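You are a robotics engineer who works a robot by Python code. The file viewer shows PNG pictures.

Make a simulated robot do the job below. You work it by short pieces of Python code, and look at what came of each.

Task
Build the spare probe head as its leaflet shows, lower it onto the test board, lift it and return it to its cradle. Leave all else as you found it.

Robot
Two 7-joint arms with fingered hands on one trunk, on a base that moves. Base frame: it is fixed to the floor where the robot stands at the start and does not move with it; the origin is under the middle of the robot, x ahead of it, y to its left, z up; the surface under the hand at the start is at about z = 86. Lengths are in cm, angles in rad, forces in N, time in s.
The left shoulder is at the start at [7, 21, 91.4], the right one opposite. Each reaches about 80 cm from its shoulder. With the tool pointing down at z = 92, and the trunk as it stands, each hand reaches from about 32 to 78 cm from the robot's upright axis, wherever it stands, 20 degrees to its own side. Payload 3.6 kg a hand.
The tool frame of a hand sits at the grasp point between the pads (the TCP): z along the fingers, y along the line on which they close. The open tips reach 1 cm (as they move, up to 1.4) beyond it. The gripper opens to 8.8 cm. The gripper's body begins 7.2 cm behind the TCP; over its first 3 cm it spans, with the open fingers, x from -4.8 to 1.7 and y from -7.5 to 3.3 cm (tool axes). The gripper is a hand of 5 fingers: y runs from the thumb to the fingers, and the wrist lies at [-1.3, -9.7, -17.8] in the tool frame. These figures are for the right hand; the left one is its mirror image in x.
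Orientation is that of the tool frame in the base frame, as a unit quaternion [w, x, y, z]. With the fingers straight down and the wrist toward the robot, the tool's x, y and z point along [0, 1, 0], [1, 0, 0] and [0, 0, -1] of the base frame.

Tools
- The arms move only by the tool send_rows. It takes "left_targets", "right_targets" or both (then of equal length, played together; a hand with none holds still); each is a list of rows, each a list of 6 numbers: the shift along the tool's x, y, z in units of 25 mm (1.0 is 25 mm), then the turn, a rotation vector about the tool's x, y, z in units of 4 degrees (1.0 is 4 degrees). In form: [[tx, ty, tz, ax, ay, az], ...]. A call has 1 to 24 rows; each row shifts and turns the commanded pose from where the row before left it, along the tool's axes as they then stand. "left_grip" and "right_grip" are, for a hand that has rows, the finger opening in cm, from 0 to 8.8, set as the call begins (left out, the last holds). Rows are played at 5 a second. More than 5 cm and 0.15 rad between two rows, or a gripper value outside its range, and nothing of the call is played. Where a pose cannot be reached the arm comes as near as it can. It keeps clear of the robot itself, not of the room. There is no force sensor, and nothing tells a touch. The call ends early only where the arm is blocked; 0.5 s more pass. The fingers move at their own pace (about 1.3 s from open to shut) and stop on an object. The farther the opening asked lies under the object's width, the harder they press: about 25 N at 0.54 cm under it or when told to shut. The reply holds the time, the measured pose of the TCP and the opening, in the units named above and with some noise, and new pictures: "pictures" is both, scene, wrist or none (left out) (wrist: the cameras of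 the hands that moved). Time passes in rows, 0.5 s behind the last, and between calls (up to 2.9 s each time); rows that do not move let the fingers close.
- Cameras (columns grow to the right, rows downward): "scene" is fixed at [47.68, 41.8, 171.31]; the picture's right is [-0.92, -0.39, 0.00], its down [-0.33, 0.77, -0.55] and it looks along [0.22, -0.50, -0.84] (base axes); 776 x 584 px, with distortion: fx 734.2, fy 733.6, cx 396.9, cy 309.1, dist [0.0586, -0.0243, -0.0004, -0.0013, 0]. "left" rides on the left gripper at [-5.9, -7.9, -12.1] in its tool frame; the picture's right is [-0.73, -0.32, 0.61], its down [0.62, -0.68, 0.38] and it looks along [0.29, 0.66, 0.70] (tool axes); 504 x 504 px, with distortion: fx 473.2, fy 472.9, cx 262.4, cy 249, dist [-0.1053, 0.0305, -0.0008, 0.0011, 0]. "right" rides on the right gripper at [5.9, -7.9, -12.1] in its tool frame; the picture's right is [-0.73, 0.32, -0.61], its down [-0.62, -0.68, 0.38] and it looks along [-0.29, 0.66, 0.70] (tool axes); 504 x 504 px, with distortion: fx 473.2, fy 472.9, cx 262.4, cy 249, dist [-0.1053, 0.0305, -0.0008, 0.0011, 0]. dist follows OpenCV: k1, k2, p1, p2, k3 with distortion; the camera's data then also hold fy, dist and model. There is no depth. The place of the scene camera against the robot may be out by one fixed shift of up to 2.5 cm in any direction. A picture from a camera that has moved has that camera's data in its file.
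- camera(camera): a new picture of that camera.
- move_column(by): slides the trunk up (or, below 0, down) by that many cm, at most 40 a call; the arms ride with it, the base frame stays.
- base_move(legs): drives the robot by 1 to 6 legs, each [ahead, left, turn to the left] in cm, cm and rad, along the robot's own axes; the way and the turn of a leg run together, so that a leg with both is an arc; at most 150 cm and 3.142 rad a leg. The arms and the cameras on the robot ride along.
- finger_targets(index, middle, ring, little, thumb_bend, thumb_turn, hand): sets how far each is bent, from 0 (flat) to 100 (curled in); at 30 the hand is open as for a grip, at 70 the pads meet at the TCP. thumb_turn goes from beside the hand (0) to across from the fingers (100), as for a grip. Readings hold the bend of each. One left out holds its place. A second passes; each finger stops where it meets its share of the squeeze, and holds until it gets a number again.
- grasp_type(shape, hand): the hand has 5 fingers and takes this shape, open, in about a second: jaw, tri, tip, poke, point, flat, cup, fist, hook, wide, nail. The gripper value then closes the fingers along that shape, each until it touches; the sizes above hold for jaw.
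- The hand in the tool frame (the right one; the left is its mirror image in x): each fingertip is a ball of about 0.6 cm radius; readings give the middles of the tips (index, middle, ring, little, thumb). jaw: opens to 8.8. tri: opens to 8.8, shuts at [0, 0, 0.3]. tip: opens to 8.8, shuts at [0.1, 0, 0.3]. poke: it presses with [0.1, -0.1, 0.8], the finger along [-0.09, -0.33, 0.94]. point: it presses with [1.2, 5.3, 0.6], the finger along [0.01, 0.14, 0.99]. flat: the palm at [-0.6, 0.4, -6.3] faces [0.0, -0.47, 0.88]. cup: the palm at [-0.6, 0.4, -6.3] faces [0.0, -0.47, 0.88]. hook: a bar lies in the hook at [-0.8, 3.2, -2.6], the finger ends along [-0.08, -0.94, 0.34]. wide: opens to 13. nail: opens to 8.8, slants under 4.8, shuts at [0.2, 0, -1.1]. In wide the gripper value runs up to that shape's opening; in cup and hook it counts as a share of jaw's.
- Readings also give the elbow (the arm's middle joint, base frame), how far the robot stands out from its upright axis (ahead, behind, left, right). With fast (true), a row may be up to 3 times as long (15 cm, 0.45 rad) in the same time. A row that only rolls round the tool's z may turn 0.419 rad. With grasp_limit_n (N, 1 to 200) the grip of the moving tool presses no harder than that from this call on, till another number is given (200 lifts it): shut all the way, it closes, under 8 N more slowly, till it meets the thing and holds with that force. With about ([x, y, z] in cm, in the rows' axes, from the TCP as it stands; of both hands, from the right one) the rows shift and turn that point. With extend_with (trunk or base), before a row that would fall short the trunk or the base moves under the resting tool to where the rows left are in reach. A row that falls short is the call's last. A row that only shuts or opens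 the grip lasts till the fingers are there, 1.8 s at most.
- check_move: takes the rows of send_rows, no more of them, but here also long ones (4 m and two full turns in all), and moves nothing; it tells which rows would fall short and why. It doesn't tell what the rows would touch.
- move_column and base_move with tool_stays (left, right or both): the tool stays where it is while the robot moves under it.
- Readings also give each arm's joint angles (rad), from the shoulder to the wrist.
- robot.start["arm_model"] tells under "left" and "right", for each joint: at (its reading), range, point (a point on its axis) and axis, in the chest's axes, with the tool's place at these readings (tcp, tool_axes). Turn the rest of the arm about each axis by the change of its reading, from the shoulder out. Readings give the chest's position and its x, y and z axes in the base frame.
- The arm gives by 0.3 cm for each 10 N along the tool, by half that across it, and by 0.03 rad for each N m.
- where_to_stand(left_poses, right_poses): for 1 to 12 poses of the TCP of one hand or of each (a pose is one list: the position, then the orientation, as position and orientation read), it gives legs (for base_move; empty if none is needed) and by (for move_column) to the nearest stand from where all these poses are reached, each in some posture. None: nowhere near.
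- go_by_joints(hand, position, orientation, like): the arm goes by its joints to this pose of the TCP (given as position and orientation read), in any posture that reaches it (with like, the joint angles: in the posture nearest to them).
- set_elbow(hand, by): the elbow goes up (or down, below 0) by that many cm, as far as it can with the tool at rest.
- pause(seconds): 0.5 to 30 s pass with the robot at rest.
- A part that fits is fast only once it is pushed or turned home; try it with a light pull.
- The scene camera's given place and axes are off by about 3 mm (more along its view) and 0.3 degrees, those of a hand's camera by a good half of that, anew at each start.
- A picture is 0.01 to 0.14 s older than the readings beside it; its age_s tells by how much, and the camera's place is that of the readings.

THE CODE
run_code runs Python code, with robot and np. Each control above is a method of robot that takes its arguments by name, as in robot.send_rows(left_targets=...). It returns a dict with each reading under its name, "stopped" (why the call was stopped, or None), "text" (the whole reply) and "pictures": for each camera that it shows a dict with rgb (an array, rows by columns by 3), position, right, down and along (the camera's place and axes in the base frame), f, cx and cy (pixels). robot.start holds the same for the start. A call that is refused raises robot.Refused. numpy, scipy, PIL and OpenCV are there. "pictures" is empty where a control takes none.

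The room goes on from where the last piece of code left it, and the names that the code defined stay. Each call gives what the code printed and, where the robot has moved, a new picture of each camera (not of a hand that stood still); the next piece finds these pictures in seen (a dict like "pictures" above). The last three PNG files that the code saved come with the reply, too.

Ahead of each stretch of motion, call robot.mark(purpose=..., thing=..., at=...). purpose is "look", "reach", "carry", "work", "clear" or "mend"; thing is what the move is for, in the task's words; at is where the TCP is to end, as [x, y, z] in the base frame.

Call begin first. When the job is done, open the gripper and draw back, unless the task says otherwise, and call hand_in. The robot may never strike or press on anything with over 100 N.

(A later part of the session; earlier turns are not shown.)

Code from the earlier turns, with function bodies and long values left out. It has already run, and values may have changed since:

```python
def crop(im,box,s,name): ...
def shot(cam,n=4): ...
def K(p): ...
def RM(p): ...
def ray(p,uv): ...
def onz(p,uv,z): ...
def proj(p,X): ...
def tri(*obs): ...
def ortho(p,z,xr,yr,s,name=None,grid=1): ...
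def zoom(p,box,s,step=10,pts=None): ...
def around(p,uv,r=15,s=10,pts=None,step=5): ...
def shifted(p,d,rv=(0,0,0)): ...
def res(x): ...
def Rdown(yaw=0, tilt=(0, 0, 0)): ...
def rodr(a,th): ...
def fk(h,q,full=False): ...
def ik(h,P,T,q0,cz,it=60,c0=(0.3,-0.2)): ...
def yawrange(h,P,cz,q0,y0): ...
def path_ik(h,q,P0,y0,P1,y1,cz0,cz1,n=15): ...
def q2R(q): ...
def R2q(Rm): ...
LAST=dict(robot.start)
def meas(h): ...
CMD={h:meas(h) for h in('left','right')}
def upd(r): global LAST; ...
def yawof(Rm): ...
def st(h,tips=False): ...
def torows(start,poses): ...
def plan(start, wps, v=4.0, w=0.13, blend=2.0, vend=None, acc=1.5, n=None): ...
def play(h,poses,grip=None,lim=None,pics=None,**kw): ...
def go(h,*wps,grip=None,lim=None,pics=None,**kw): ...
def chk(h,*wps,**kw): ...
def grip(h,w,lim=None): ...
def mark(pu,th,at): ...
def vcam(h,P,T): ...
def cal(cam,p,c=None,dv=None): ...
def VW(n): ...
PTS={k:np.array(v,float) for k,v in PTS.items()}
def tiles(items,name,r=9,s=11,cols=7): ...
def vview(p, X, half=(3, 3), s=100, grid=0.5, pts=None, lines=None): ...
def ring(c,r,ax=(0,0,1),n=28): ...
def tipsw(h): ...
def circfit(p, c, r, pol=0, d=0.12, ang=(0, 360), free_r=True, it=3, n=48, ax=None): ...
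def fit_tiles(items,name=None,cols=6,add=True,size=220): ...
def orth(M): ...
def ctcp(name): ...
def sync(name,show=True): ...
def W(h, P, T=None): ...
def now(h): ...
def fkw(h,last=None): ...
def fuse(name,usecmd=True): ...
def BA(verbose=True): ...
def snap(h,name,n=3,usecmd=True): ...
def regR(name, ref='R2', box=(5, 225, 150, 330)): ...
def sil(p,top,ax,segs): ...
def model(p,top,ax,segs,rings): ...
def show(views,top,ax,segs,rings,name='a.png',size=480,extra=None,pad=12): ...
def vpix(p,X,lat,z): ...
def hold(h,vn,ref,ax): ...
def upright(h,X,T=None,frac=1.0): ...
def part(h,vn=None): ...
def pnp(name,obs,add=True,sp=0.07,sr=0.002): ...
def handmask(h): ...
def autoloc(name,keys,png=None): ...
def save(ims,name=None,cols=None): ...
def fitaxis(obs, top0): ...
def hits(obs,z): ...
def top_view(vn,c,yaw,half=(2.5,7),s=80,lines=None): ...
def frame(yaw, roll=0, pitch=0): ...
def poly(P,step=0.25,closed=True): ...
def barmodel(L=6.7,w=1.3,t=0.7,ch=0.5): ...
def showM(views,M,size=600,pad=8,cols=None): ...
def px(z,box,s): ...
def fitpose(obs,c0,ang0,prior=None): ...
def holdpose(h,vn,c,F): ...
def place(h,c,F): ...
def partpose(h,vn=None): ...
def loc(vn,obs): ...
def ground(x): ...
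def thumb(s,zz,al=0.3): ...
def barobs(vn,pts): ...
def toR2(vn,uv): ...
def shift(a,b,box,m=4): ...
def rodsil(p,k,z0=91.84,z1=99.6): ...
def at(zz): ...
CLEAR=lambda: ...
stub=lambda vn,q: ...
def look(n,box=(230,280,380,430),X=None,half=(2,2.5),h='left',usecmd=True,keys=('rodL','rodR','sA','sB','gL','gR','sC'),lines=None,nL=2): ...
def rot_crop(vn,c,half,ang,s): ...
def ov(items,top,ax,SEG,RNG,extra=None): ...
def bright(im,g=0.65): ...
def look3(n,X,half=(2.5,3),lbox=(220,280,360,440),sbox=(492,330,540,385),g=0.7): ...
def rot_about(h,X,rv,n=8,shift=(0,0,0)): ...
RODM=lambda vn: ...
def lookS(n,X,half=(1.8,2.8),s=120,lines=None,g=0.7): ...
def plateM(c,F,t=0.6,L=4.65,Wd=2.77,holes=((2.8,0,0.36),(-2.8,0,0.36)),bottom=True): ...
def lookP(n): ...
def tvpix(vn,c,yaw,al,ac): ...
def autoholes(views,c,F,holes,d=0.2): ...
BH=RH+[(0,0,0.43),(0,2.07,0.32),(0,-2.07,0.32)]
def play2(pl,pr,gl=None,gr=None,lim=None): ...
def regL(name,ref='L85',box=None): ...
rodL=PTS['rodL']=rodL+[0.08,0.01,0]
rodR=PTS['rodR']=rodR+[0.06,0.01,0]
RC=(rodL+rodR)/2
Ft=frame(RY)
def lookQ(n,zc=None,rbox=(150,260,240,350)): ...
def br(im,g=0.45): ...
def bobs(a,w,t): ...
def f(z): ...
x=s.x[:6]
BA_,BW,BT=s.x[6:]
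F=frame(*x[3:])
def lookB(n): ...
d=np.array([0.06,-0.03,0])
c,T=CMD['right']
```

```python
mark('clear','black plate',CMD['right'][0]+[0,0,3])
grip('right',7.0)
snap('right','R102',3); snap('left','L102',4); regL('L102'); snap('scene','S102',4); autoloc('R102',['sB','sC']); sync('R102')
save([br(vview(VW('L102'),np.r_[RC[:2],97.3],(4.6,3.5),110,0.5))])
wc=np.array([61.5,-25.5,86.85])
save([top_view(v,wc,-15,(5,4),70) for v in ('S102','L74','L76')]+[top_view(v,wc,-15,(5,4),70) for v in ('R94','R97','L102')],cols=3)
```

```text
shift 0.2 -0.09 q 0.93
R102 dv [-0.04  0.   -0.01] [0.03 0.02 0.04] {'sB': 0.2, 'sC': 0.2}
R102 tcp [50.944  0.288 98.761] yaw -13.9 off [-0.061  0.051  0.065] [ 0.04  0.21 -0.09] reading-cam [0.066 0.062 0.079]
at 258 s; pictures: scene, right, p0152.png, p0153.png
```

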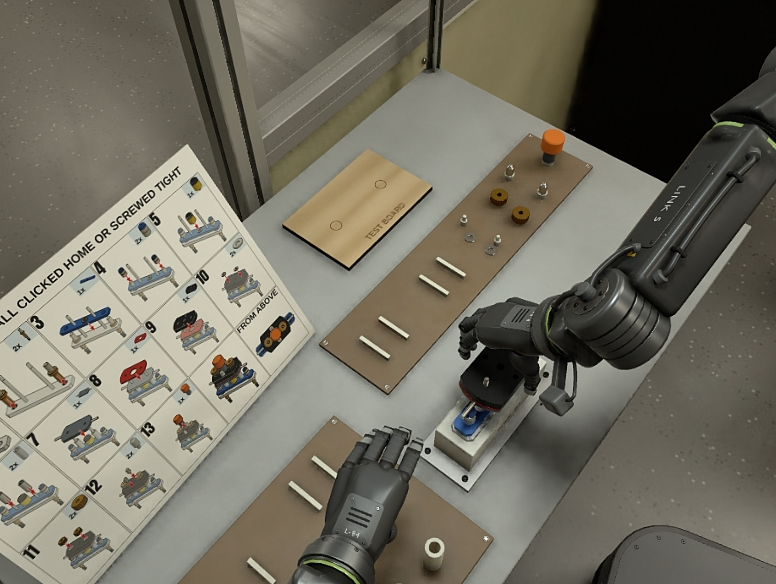

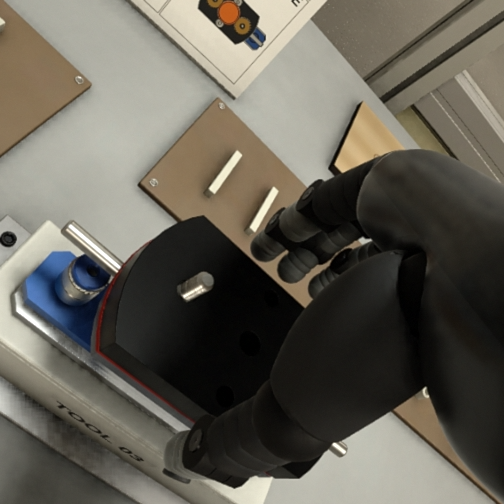

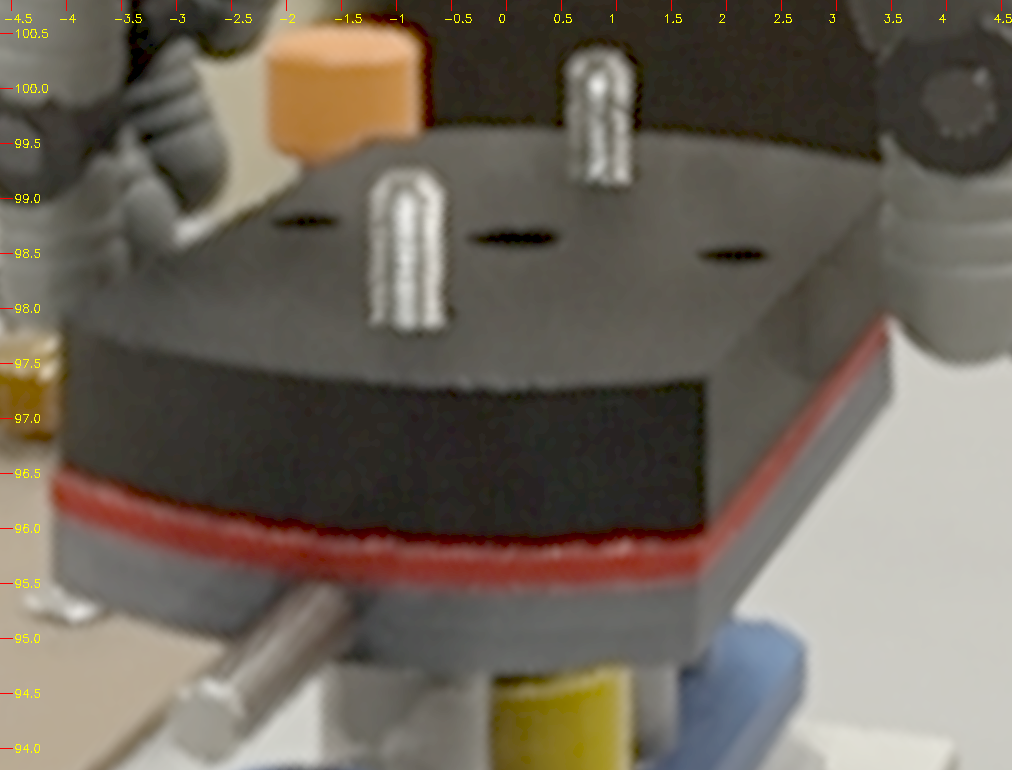

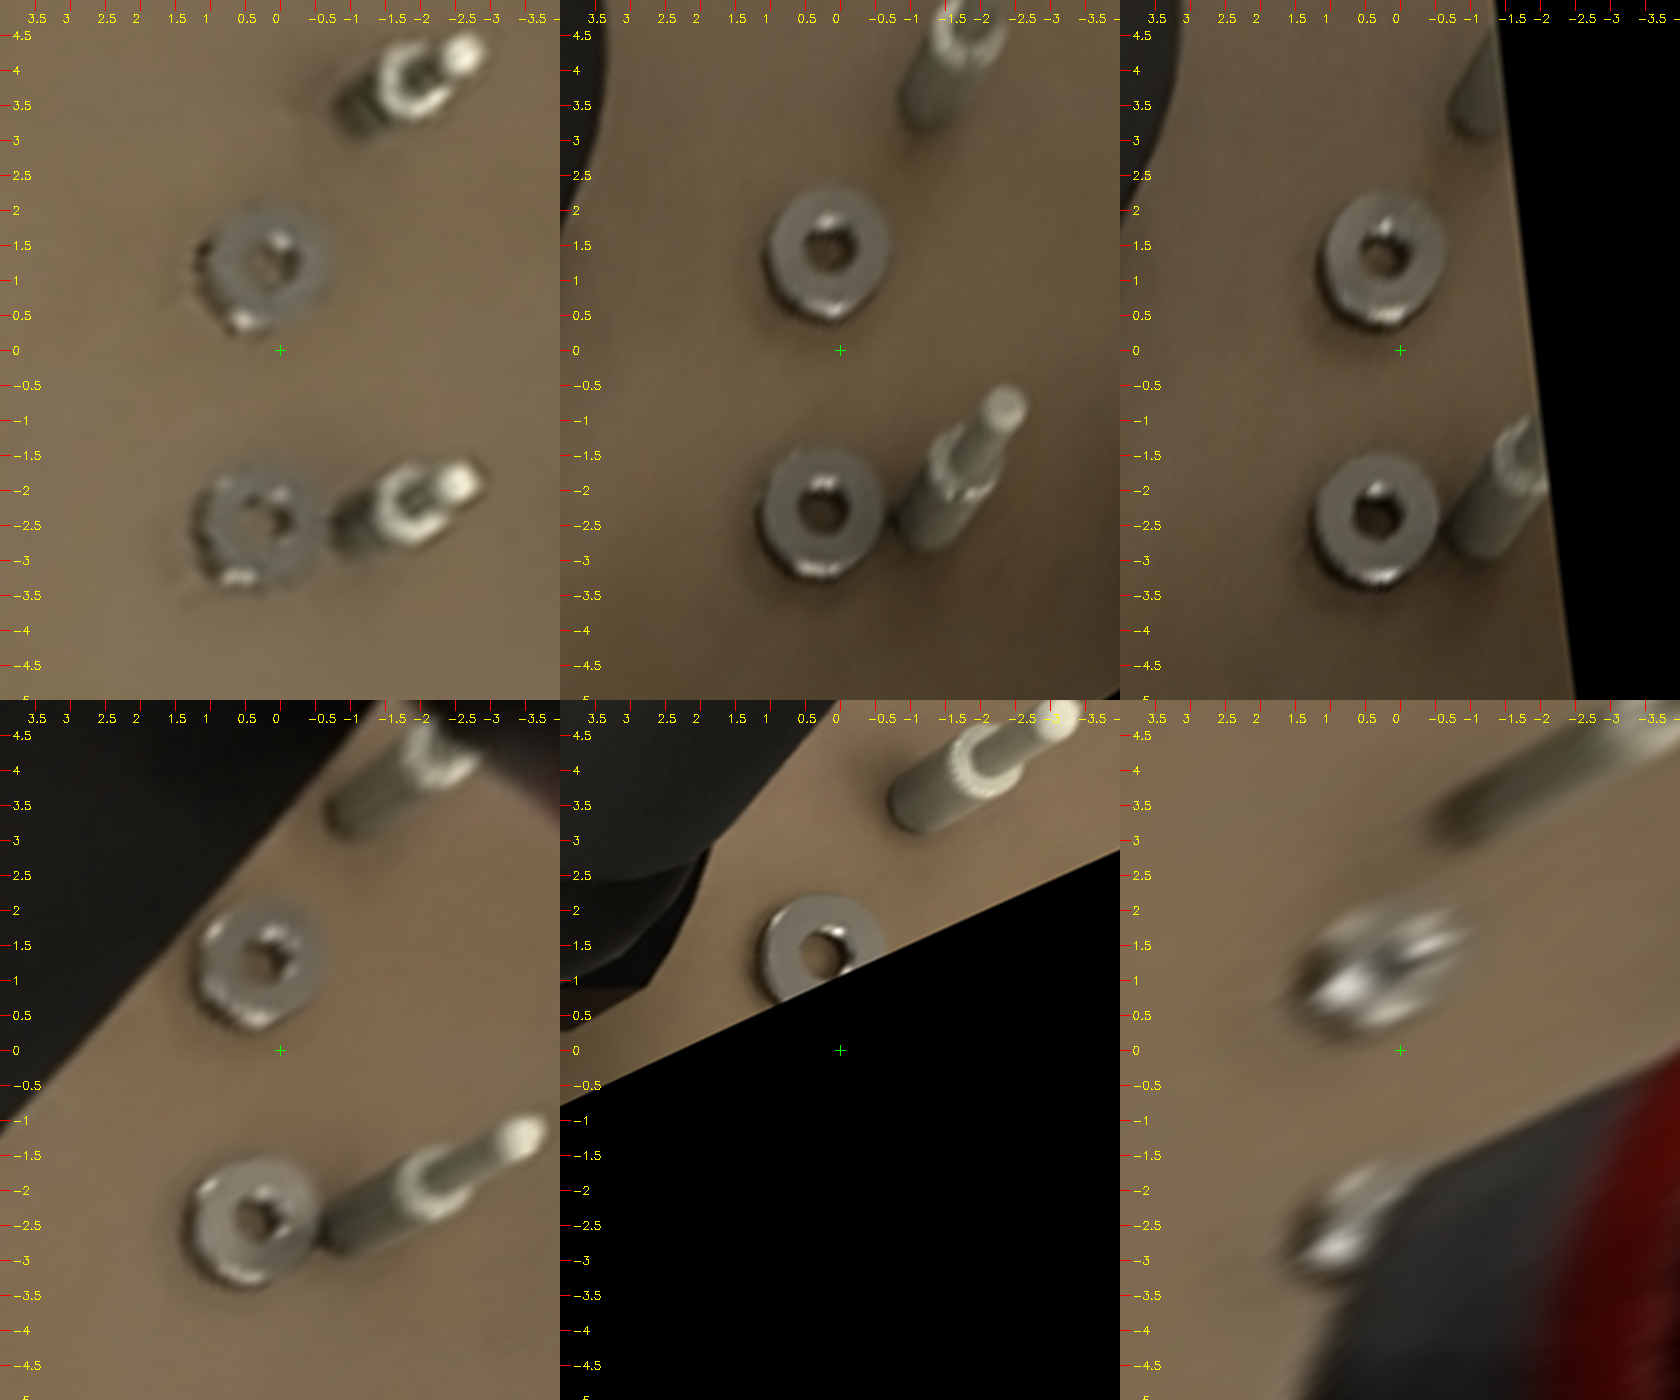

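```python
F15=frame(-15)
wA=wc+F15@[0.2,1.3,0.05]; wB=wc+F15@[0.35,-2.45,0.05]; poA=wc+F15@[-1.15,3.5,0]; poB=wc+F15@[-1.1,-2.5,0]; print(wA,wB,poA,poB)
Tw=Rdown(10); mark('reach','washer',wA+[0,0,-0.3])
c=CMD['right'][0]
go('right',c+[0,0,3.6],(np.array([57,-13,101]),Rdown(-2)),W('right',wA+[-0.2,0.5,6.5],Tw),W('right',wA+[0,0,4.0],Tw),v=4,blend=2.2)
r=upd(robot.grasp_type(shape='nail',hand='right')); st('right',True)
go('right',W('right',wA+[0,0,2.0],Tw),v=0.8,grip=2.8,lim=5,n=5); st('right',True)
snap('right','R103',3); sync('R103'); snap('left','L103',4); regL('L103'); snap('scene','S103',3)
tp=tipsw('right')
save([br(zoom(VW('R103'),(130,230,380,480),3.2,20,pts=proj(VW('R103'),np.r_[tp,ring(wA,0.9),ring(wB,0.9)])),0.7),br(vview(VW('L103'),wA+[0,0,2.5],(4,4),100,0.5,lines=[tp]),0.7)])
```

```text
[ 62.807 -25.643  86.9  ] [ 59.224 -24.528  86.9  ] [ 64.583 -27.517  86.85 ] [ 58.8   -25.915  86.85 ]
right t 263.0 p [ 62.95 -25.68  90.92] yaw 10.0 err [0.081 0.014 0.085] rot [-0.1   0.04 -0.11] w 8.48 q [1.993, 0.834, -2.157, 1.545, 1.496, -0.75, 0.613] cz 107.37
  tips [[0.05, 4.62, 0.32], [-0.86, -0.3, -3.63], [-2.09, -0.67, -4.29], [-3.11, -0.79, -4.73], [0.0, -5.02, 0.08]] bend [32.0, 90.0, 92.0, 92.0, 33.0, 98.0]
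right t 264.6 p [ 63.02 -25.64  88.9 ] yaw 10.0 err [0.151 0.054 0.065] rot [-0.1   0.04 -0.11] w 3.46 q [1.934, 0.845, -2.128, 1.548, 1.44, -0.738, 0.637] cz 107.31
  tips [[0.08, 1.91, -1.12], [-0.73, -0.37, -4.02], [-2.1, -0.64, -4.64], [-3.14, -0.66, -5.14], [0.07, -2.68, -1.07]] bend [69.0, 93.0, 95.0, 96.0, 39.0, 100.0]
R103 tcp [ 62.898 -25.668  88.842] yaw 10.0 off [0.029 0.026 0.007] [-0.07  0.08 -0.09] reading-cam [0.122 0.028 0.058]
shift 0.6 0.65 q 0.91
at 265 s; pictures: scene, right, p0154.png
```

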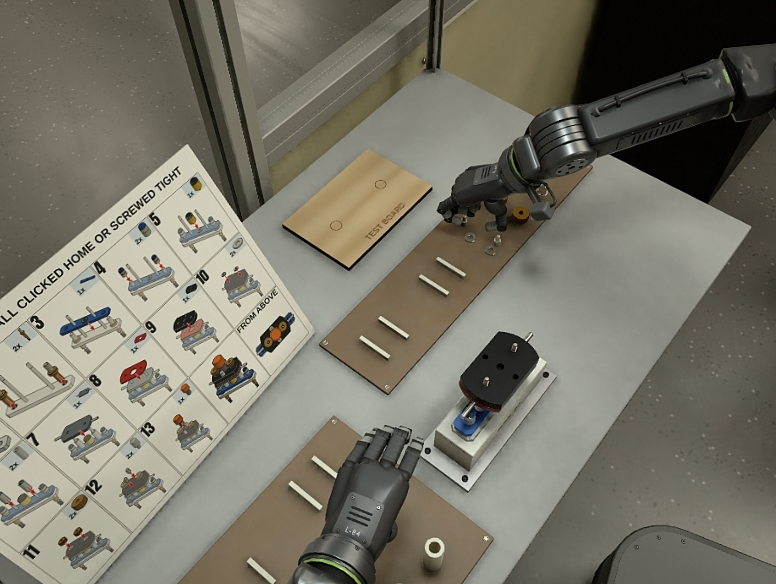

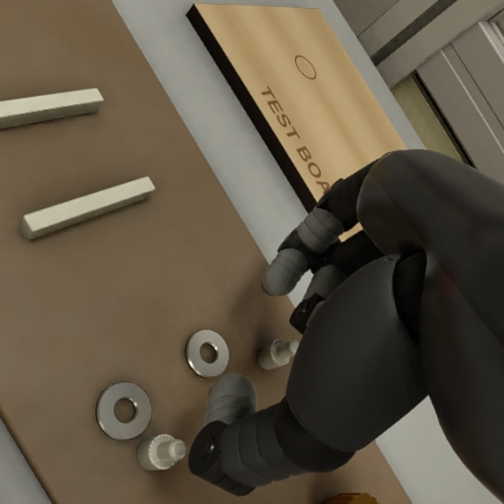

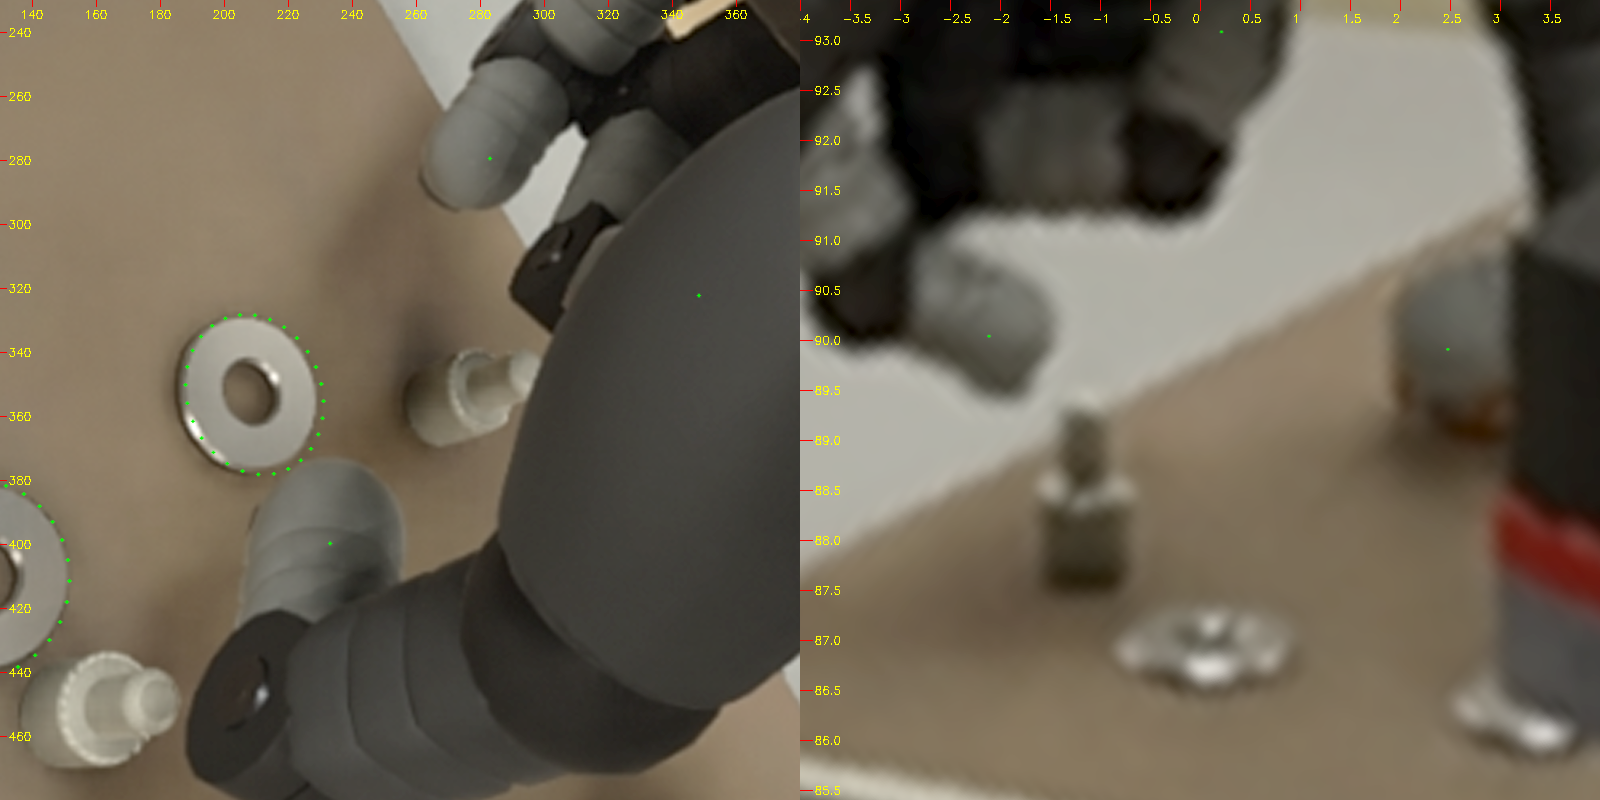

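```python
p=VW('R103')
for nm,w0 in(('A',wA),('B',wB)):
    c,r=circfit(p,w0,0.36,d=0.15); c2,r2=circfit(p,w0,0.88,d=0.12); print(nm,c,r,c2,r2)
    if nm=='A': wA=c.copy()
    else: wB=c.copy()
tA=tri((p,(297,346)),(VW('L103'),vpix(VW('L103'),np.array([62.807,-25.643,89.4]),-1.17,89.33))); print(tA)
print('postB top',onz(p,(178,450),88.7),'collar',onz(p,(161,451),87.85),'postA collar',onz(p,(280,352),87.85))
r=robot.camera(camera='right'); print({k:r[k] for k in r if k in('right_gripper_width','right_fingertips','time')})
q0=LAST['right_joint angles']
for yw in(35,50,60,70,85): print(yw,ik('right',wA+[0,0,-0.7],Rdown(yw),q0,107.3,200))
chk('right',W('right',wA+[0,0,1.0],Rdown(62)),W('right',wA+[0,0,-0.8],Rdown(62)))
```

```text
A [ 62.772 -25.588  86.9  ] 0.38180733279304263 [ 62.779 -25.593  86.9  ] 0.844123887987732
B [ 59.226 -24.528  86.9  ] 0.3620093393082749 [ 59.225 -24.527  86.9  ] 0.8603369727296983
(array([ 64.511, -27.608,  88.661]), [array([ 0.2, -0.2]), array([ 0.1, -0. ])])
postB top [ 58.767 -25.992  88.7  ] collar [ 58.735 -25.902  87.85 ] postA collar [ 64.382 -27.529  87.85 ]
{}
35 (array([ 1.76 ,  0.859, -1.987,  1.382,  1.878, -0.693, -0.208]), True)
50 (array([ 1.664,  0.832, -1.852,  1.238,  2.09 , -0.844, -0.666]), True)
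60 (array([ 1.617,  0.79 , -1.784,  1.122,  2.186, -0.975, -0.919]), True)
70 (array([ 1.583,  0.73 , -1.734,  0.986,  2.251, -1.122, -1.144]), True)
85 (array([ 1.55 ,  0.601, -1.689,  0.728,  2.302, -1.366, -1.459]), True)
every row is in reach
right fingertips at the last pose, as now bent (base frame): [[63.6, -23.8, 87.2], [63.3, -26.2, 90.1], [64.4, -27.1, 90.8], [65.2, -27.6, 91.3], [61.5, -27.7, 87.2]]
at 265 s; pictures: scene
```

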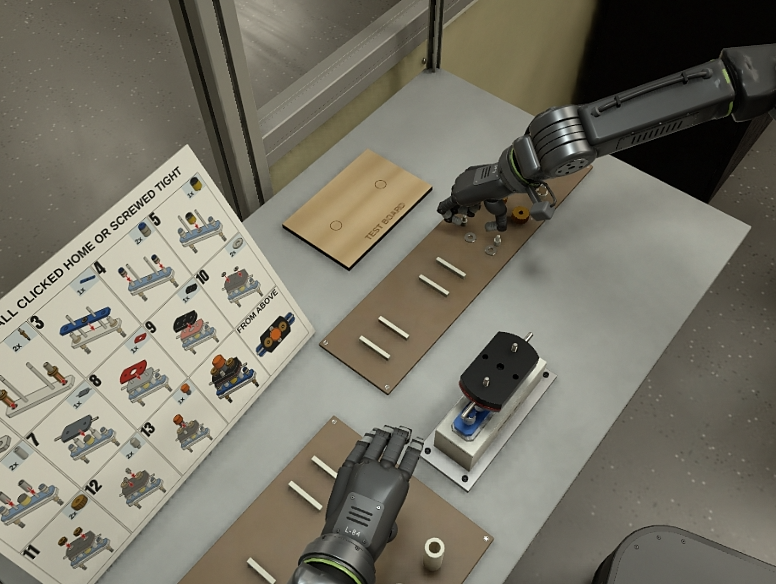

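```python
poA=np.array([64.43,-27.56,88.68]); poB=np.array([58.75,-25.93,88.68])
Tw=Rdown(65); mid=np.array([0.08,-0.35,-0.57])
P=np.r_[wA[:2],86.72]-Tw@mid
mark('reach','washer',P)
go('right',W('right',P+[0,0,2.4],Rdown(58)),W('right',P+[0,0,0.65],Tw),v=2,w=0.2,blend=0.6); st('right',True)
snap('right','R104',3); sync('R104'); snap('left','L104',4); regL('L104')
def lookW(n,X):
    tp=tipsw('right'); p=VW(f'R{n}')
    save([br(zoom(p,(170,240,350,440),4,20,pts=proj(p,np.r_[tp,ring(X,0.86)])),0.7),br(vview(VW(f'L{n}'),X+[0,0,1.5],(4,3),130,0.5,lines=[tp]),0.7)])
lookW(104,wA)
```

```text
right t 266.5 p [ 62.92 -25.39  86.73] yaw 65.2 err [-0.044 -0.059 -0.063] rot [0.04 0.06 0.09] w 2.86 q [1.592, 0.766, -1.723, 1.059, 2.196, -1.065, -1.023] cz 107.55
  tips [[0.25, 1.97, -1.08], [-0.76, -0.29, -3.9], [-2.07, -0.6, -4.58], [-3.02, -0.7, -5.21], [0.12, -2.18, -1.17]] bend [68.0, 93.0, 95.0, 96.0, 49.0, 100.0]
R104 tcp [ 62.943 -25.385  86.719] yaw 65.1 off [-0.021 -0.054 -0.074] [0.01 0.07 0.05] reading-cam [-0.023 -0.005  0.011]
shift 0.55 0.71 q 0.91
at 267 s; pictures: scene, right, p0155.png
```

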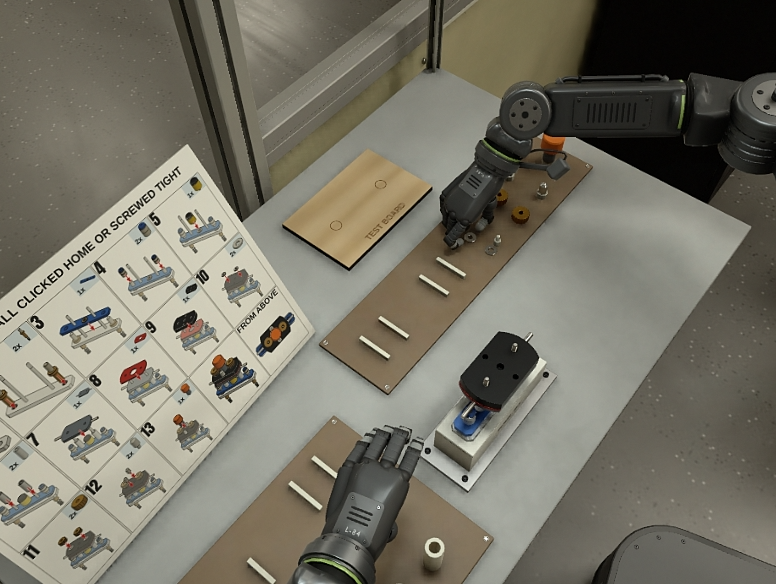

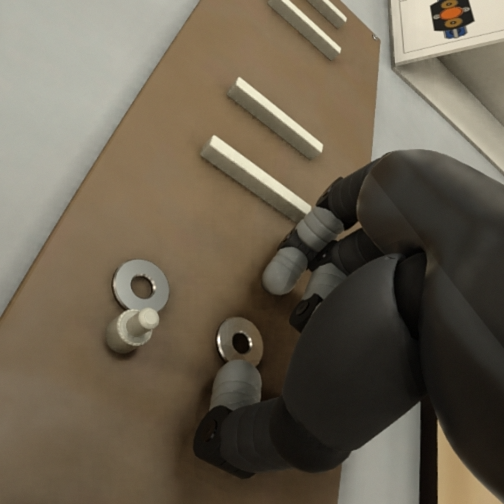

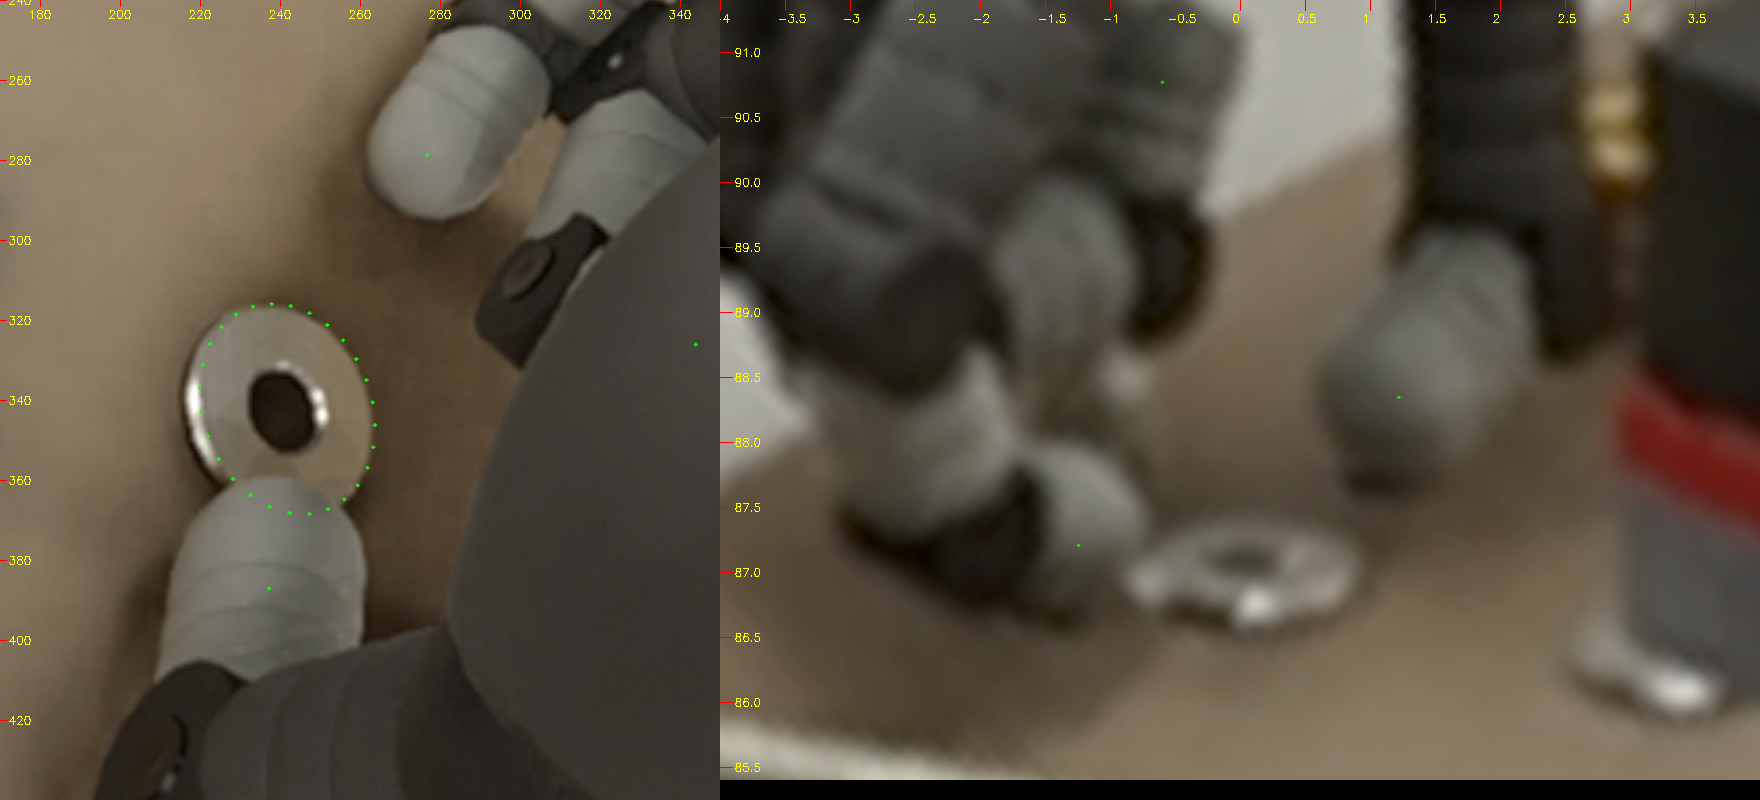

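```python
mid=np.array([0.18,-0.1,-0.5])
P=np.r_[wA[:2],86.72]-Tw@mid
go('right',W('right',P+[0,0,0.3],Tw),W('right',P+[0,0,-0.12],Tw),v=0.35,blend=0.2); st('right',True)
grip('right',0,5); st('right',True)
snap('right','R105',2); sync('R105'); snap('left','L105',3); regL('L105'); lookW(105,wA)
```

```text
right t 267.5 p [ 63.05 -25.66  86.26] yaw 65.0 err [ 0.052 -0.14   0.086] rot [0.12 0.05 0.09] w 2.86 q [1.581, 0.764, -1.717, 1.049, 2.196, -1.061, -1.035] cz 107.55
  tips [[0.25, 1.97, -1.08], [-0.76, -0.29, -3.9], [-2.07, -0.6, -4.58], [-3.02, -0.7, -5.21], [0.12, -2.18, -1.17]] bend [68.0, 93.0, 95.0, 96.0, 49.0, 100.0]
right t 269.1 p [ 63.05 -25.65  86.3 ] yaw 65.0 err [ 0.052 -0.13   0.126] rot [0.12 0.05 0.09] w 1.15 q [1.581, 0.764, -1.717, 1.049, 2.196, -1.063, -1.035] cz 107.55
  tips [[0.29, 0.94, -0.98], [-0.78, -0.32, -4.48], [-2.13, -0.6, -5.05], [-3.02, -0.71, -5.54], [0.16, -1.49, -1.08]] bend [73.0, 97.0, 98.0, 99.0, 50.0, 100.0]
R105 tcp [ 63.023 -25.646  86.26 ] yaw 65.0 off [ 0.024 -0.126  0.086] [0.04 0.03 0.07] reading-cam [ 0.027 -0.004  0.04 ]
shift 0.64 0.78 q 0.92
at 269 s; pictures: scene, right, p0156.png
```

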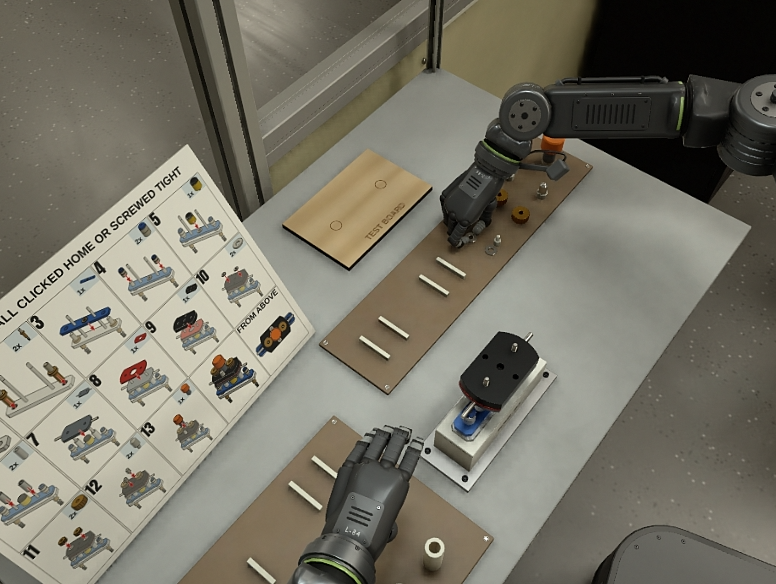

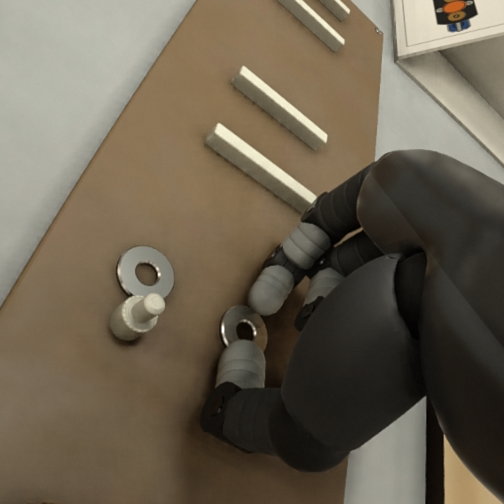

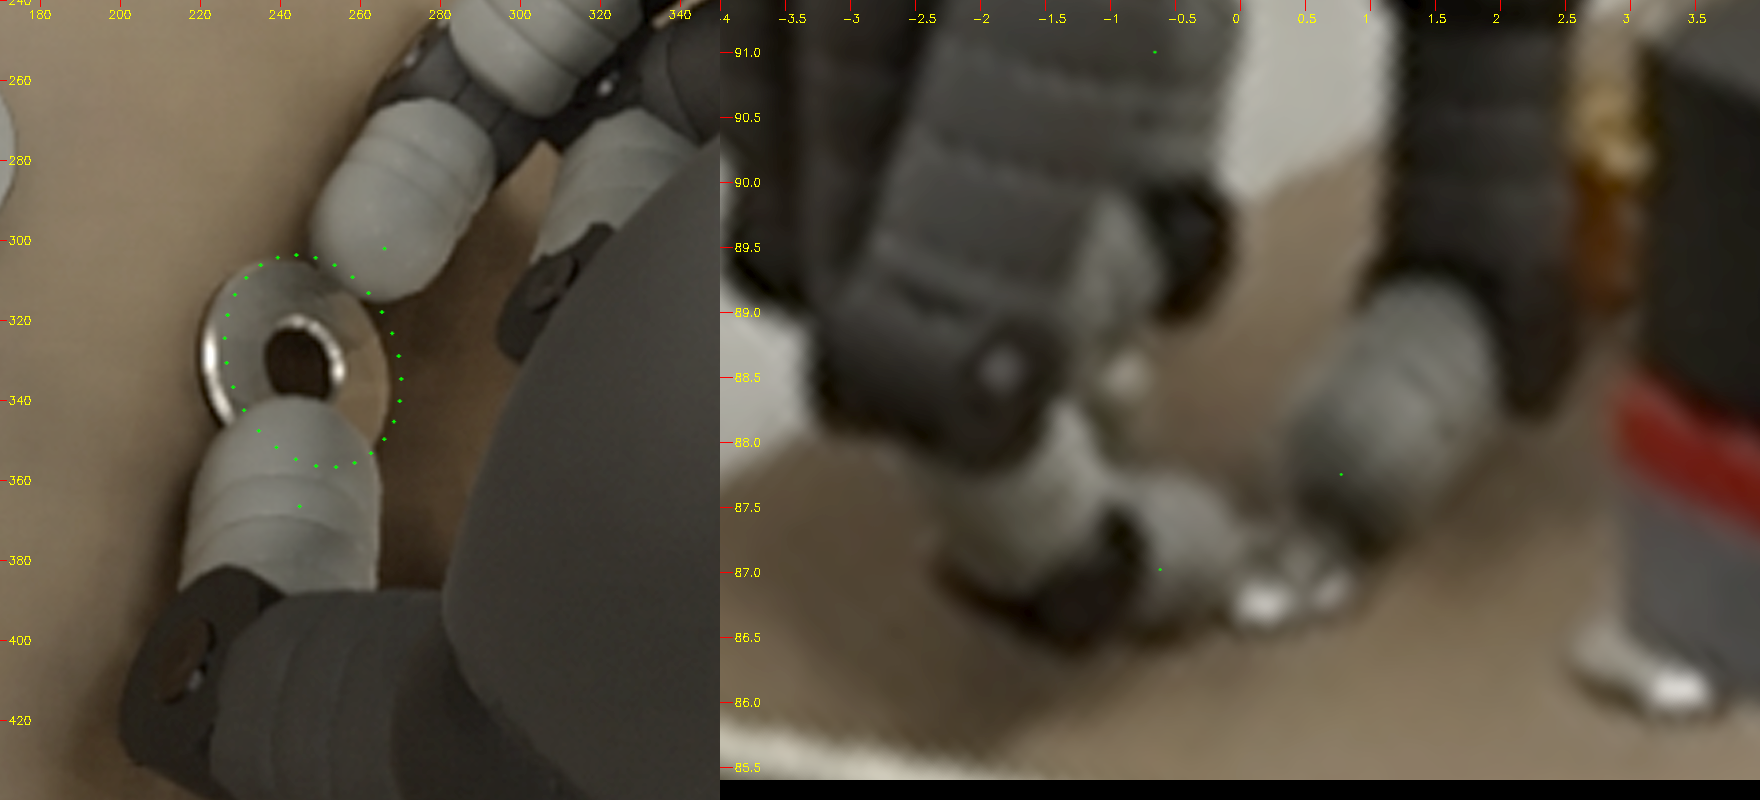

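```python
mark('carry','washer',rodL+[0,0,-1.2])
c,T=CMD['right']; play('right',[(c+[0,0,z],T) for z in(0.5,1.3,2.1,2.9)]); st('right',True)
snap('right','R106',3); sync('R106'); snap('left','L106',3); regL('L106'); lookW(106,wA+[0,0,2.8])
```

```text
right t 270.4 p [ 63.12 -25.47  89.05] yaw 65.0 err [ 0.122  0.05  -0.024] rot [0.15 0.16 0.09] w 1.12 q [1.627, 0.768, -1.7, 1.058, 2.182, -1.11, -0.995] cz 107.55
  tips [[0.29, 0.94, -0.98], [-0.77, -0.33, -4.68], [-2.06, -0.51, -5.36], [-3.08, -0.62, -5.81], [0.16, -1.49, -1.08]] bend [73.0, 99.0, 100.0, 100.0, 50.0, 100.0]
R106 tcp [ 63.055 -25.527  89.037] yaw 65.0 off [ 0.057 -0.007 -0.037] [0.03 0.09 0.04] reading-cam [0.065 0.057 0.013]
shift 0.64 0.76 q 0.92
at 270 s; pictures: scene, right, p0157.png
```

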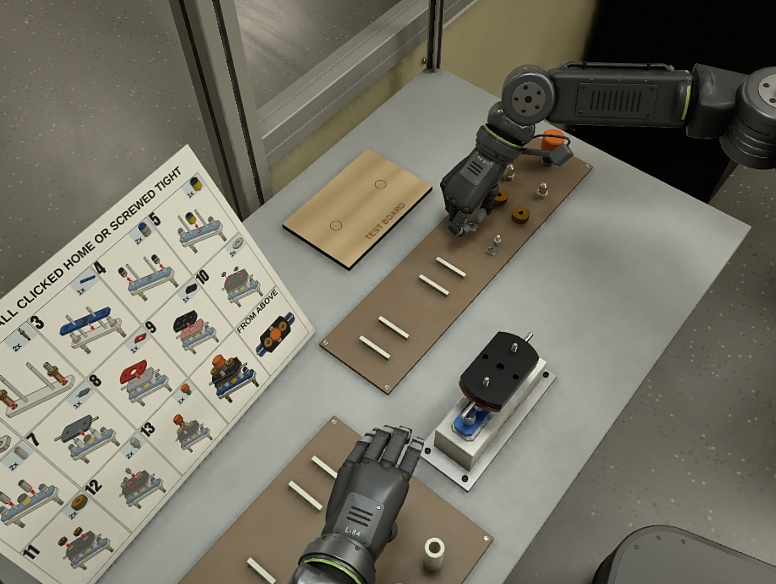

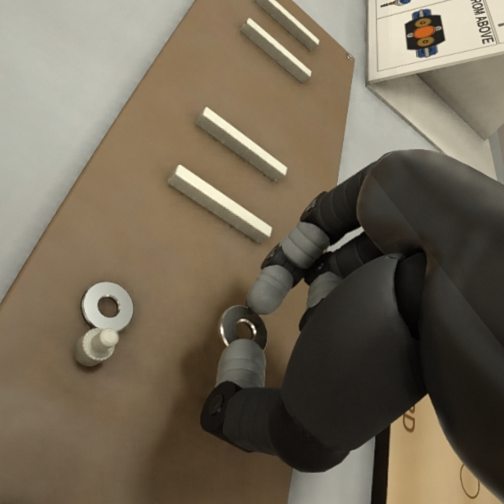

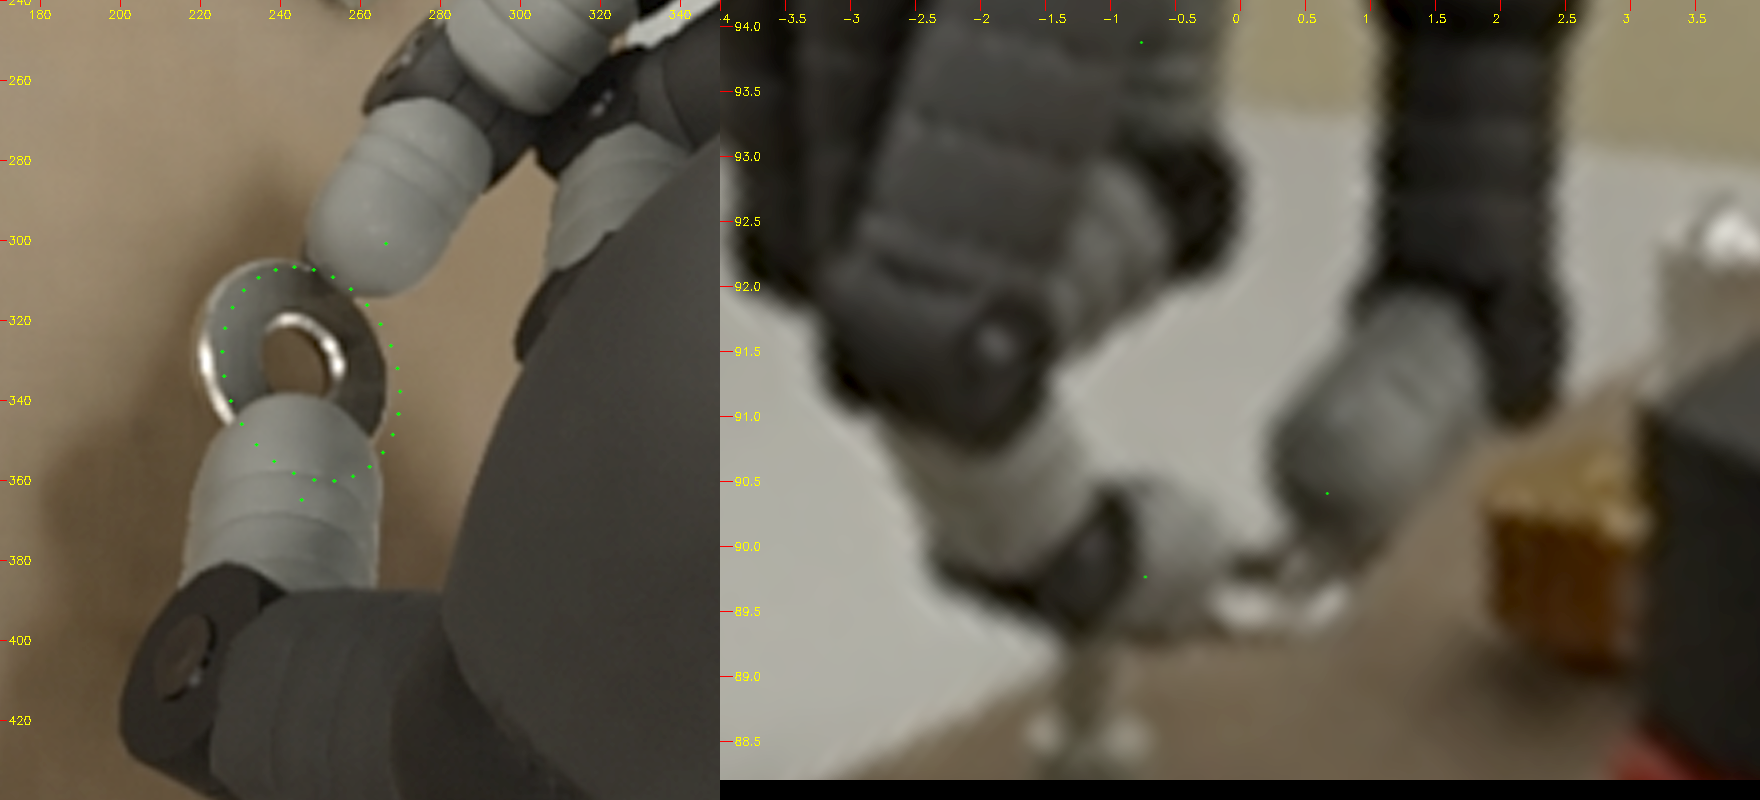

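```python
wh=onz(VW('R105'),(244.6,330.3),86.9); print(wh); hold('right','R105',wh,(0,0,1))
rodL=PTS['rodL']=rodL+[-0.04,0,0]; rodR=PTS['rodR']=rodR+[-0.04,0,0]; RC=(rodL+rodR)/2
Tw=Rdown(20); c=CMD['right'][0]
go('right',(c+[-1,2,6],Rdown(58)),(np.array([55,-7,102]),Rdown(30)),upright('right',rodL+[0,0,1.9],Tw),upright('right',rodL+[0,0,0.7],Tw),v=3.0,blend=2.5,acc=1.0); st('right')
def lookWR(n,rod,keys=('sB','sC','sA')):
    snap('right',f'R{n}',3); snap('left',f'L{n}',4); regL(f'L{n}'); sync(f'R{n}')
    top,ax=part('right',f'R{n}'); print('washer-rod',top-rod); p=VW(f'R{n}')
    save([br(zoom(p,(205,290,295,380),8,10,pts=proj(p,np.r_[ring(top,0.36,n=12),ring(rod,0.19,n=10)])),0.7),br(vview(VW(f'L{n}'),rod+[0,0,0.3],(2.5,1.8),200,0.25,lines=[ring(top,0.86,n=16),ring(rod,0.22,n=8)]),0.6)])
lookWR(107,rodL)
```

```text
[ 62.608 -25.64   86.9  ]
held (array([ 0.378, -0.169, -0.641]), array([-0.001,  0.001, -1.   ]))
right t 274.7 p [51.9   2.33 99.79] yaw 20.0 err [-0.022  0.036 -0.052] rot [-0.05  0.21 -0.01] w 1.14 q [2.218, 0.33, -2.005, 1.801, 1.518, -0.944, 1.185] cz 107.46
shift 0.33 0.07 q 0.94
R107 tcp [51.877  2.299 99.743] yaw 20.0 off [-0.045  0.005 -0.1  ] [-0.06  0.15  0.02] reading-cam [0.023 0.031 0.047]
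washer-rod [-0.101  0.014  0.637]
at 275 s; pictures: scene, right, p0158.png
```

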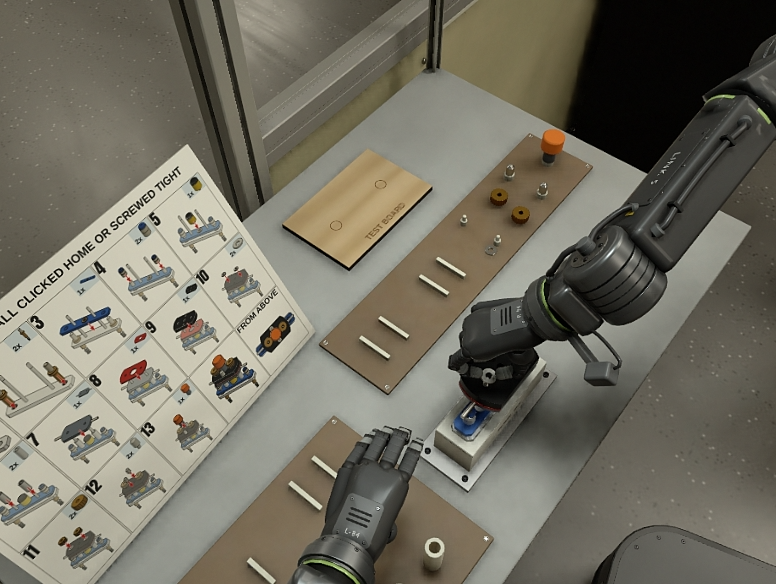

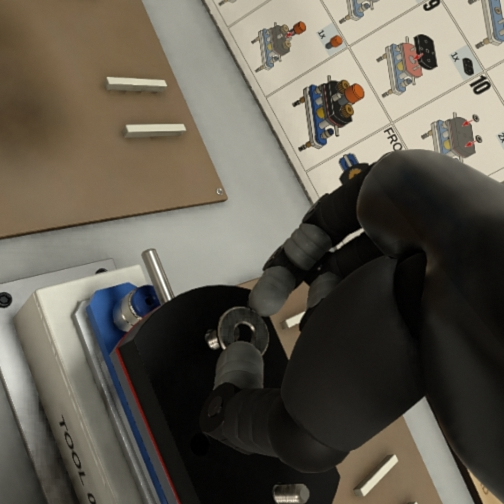

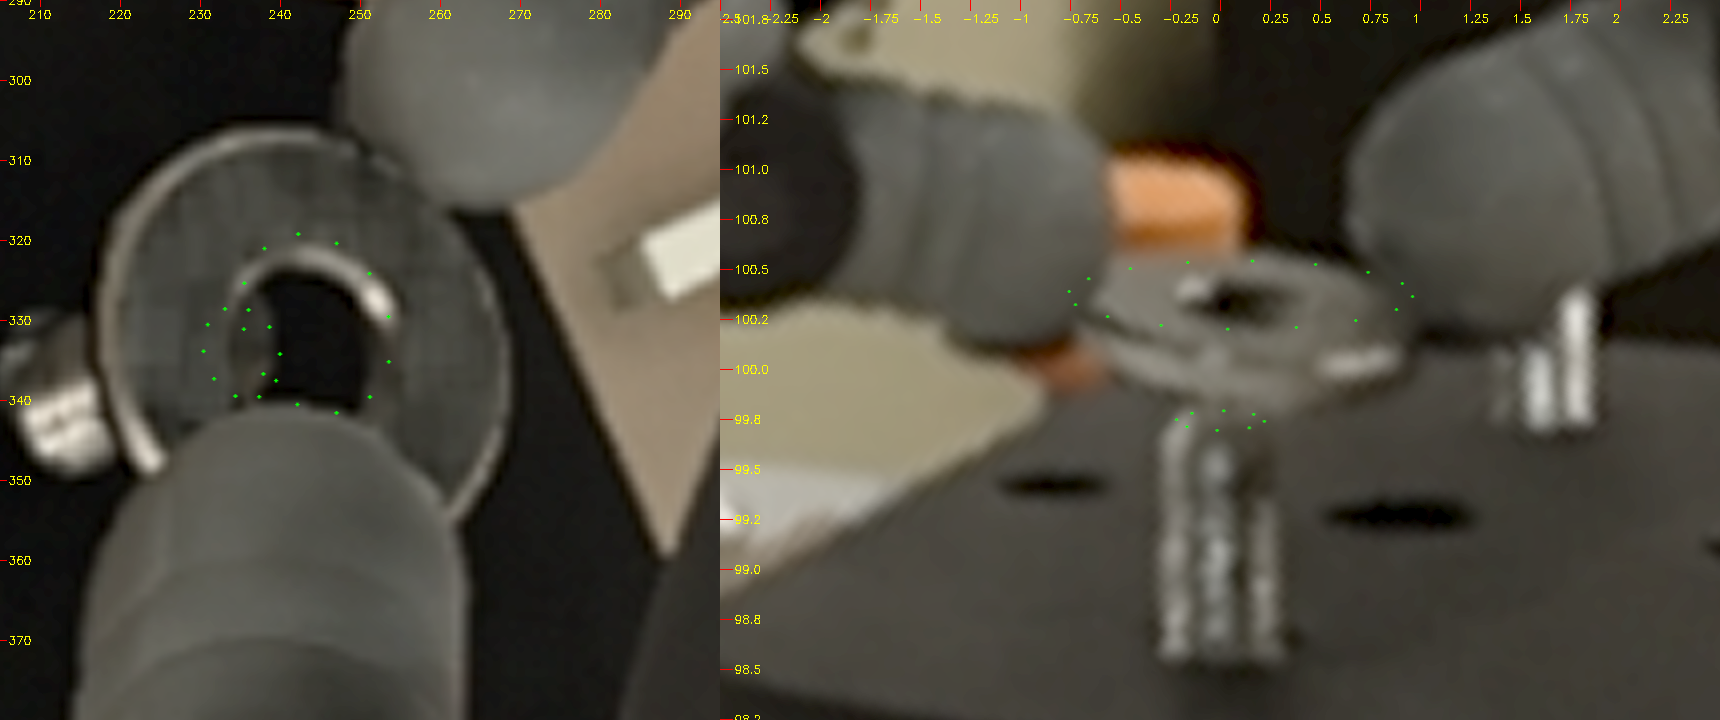

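```python
pr,pl=VW('R107'),VW('L107'); X=rodL+[0,0,0.3]
wt,res=tri((pr,(244,332)),(pl,vpix(pl,X,0.1,100.33))); rt,res2=tri((pr,(232.7,334.5)),(pl,vpix(pl,X,-0.02,99.78))); print(wt,res,rt,res2)
d=rt-wt; d[2]=0; print(d)
c,T=CMD['right']
play('right',[(c+d+[0,0,-0.08],T),(c+d+[0,0,-0.25],T),(c+d+[0,0,-0.55],T),(c+d+[0,0,-0.9],T)]); st('right')
lookWR(108,rodL)
```

```text
[ 51.587   2.556 100.322] [array([ 0.2, -0.1]), array([ 0.1, -0. ])] [51.664  2.618 99.752] [array([ 1.5, -0.9]), array([ 1., -0.])]
[0.076 0.062 0.   ]
right t 275.9 p [52.16  2.46 98.91] yaw 20.0 err [ 0.161  0.104 -0.032] rot [-0.05  0.21 -0.01] w 1.11 q [2.203, 0.323, -2.012, 1.799, 1.497, -0.935, 1.201] cz 107.46
shift 0.35 0.12 q 0.94
R108 tcp [52.084  2.386 98.927] yaw 19.9 off [ 0.085  0.031 -0.015] [-0.04  0.15 -0.07] reading-cam [ 0.076  0.074 -0.017]
washer-rod [ 0.106  0.101 -0.179]
at 276 s; pictures: scene, right, p0159.png
```

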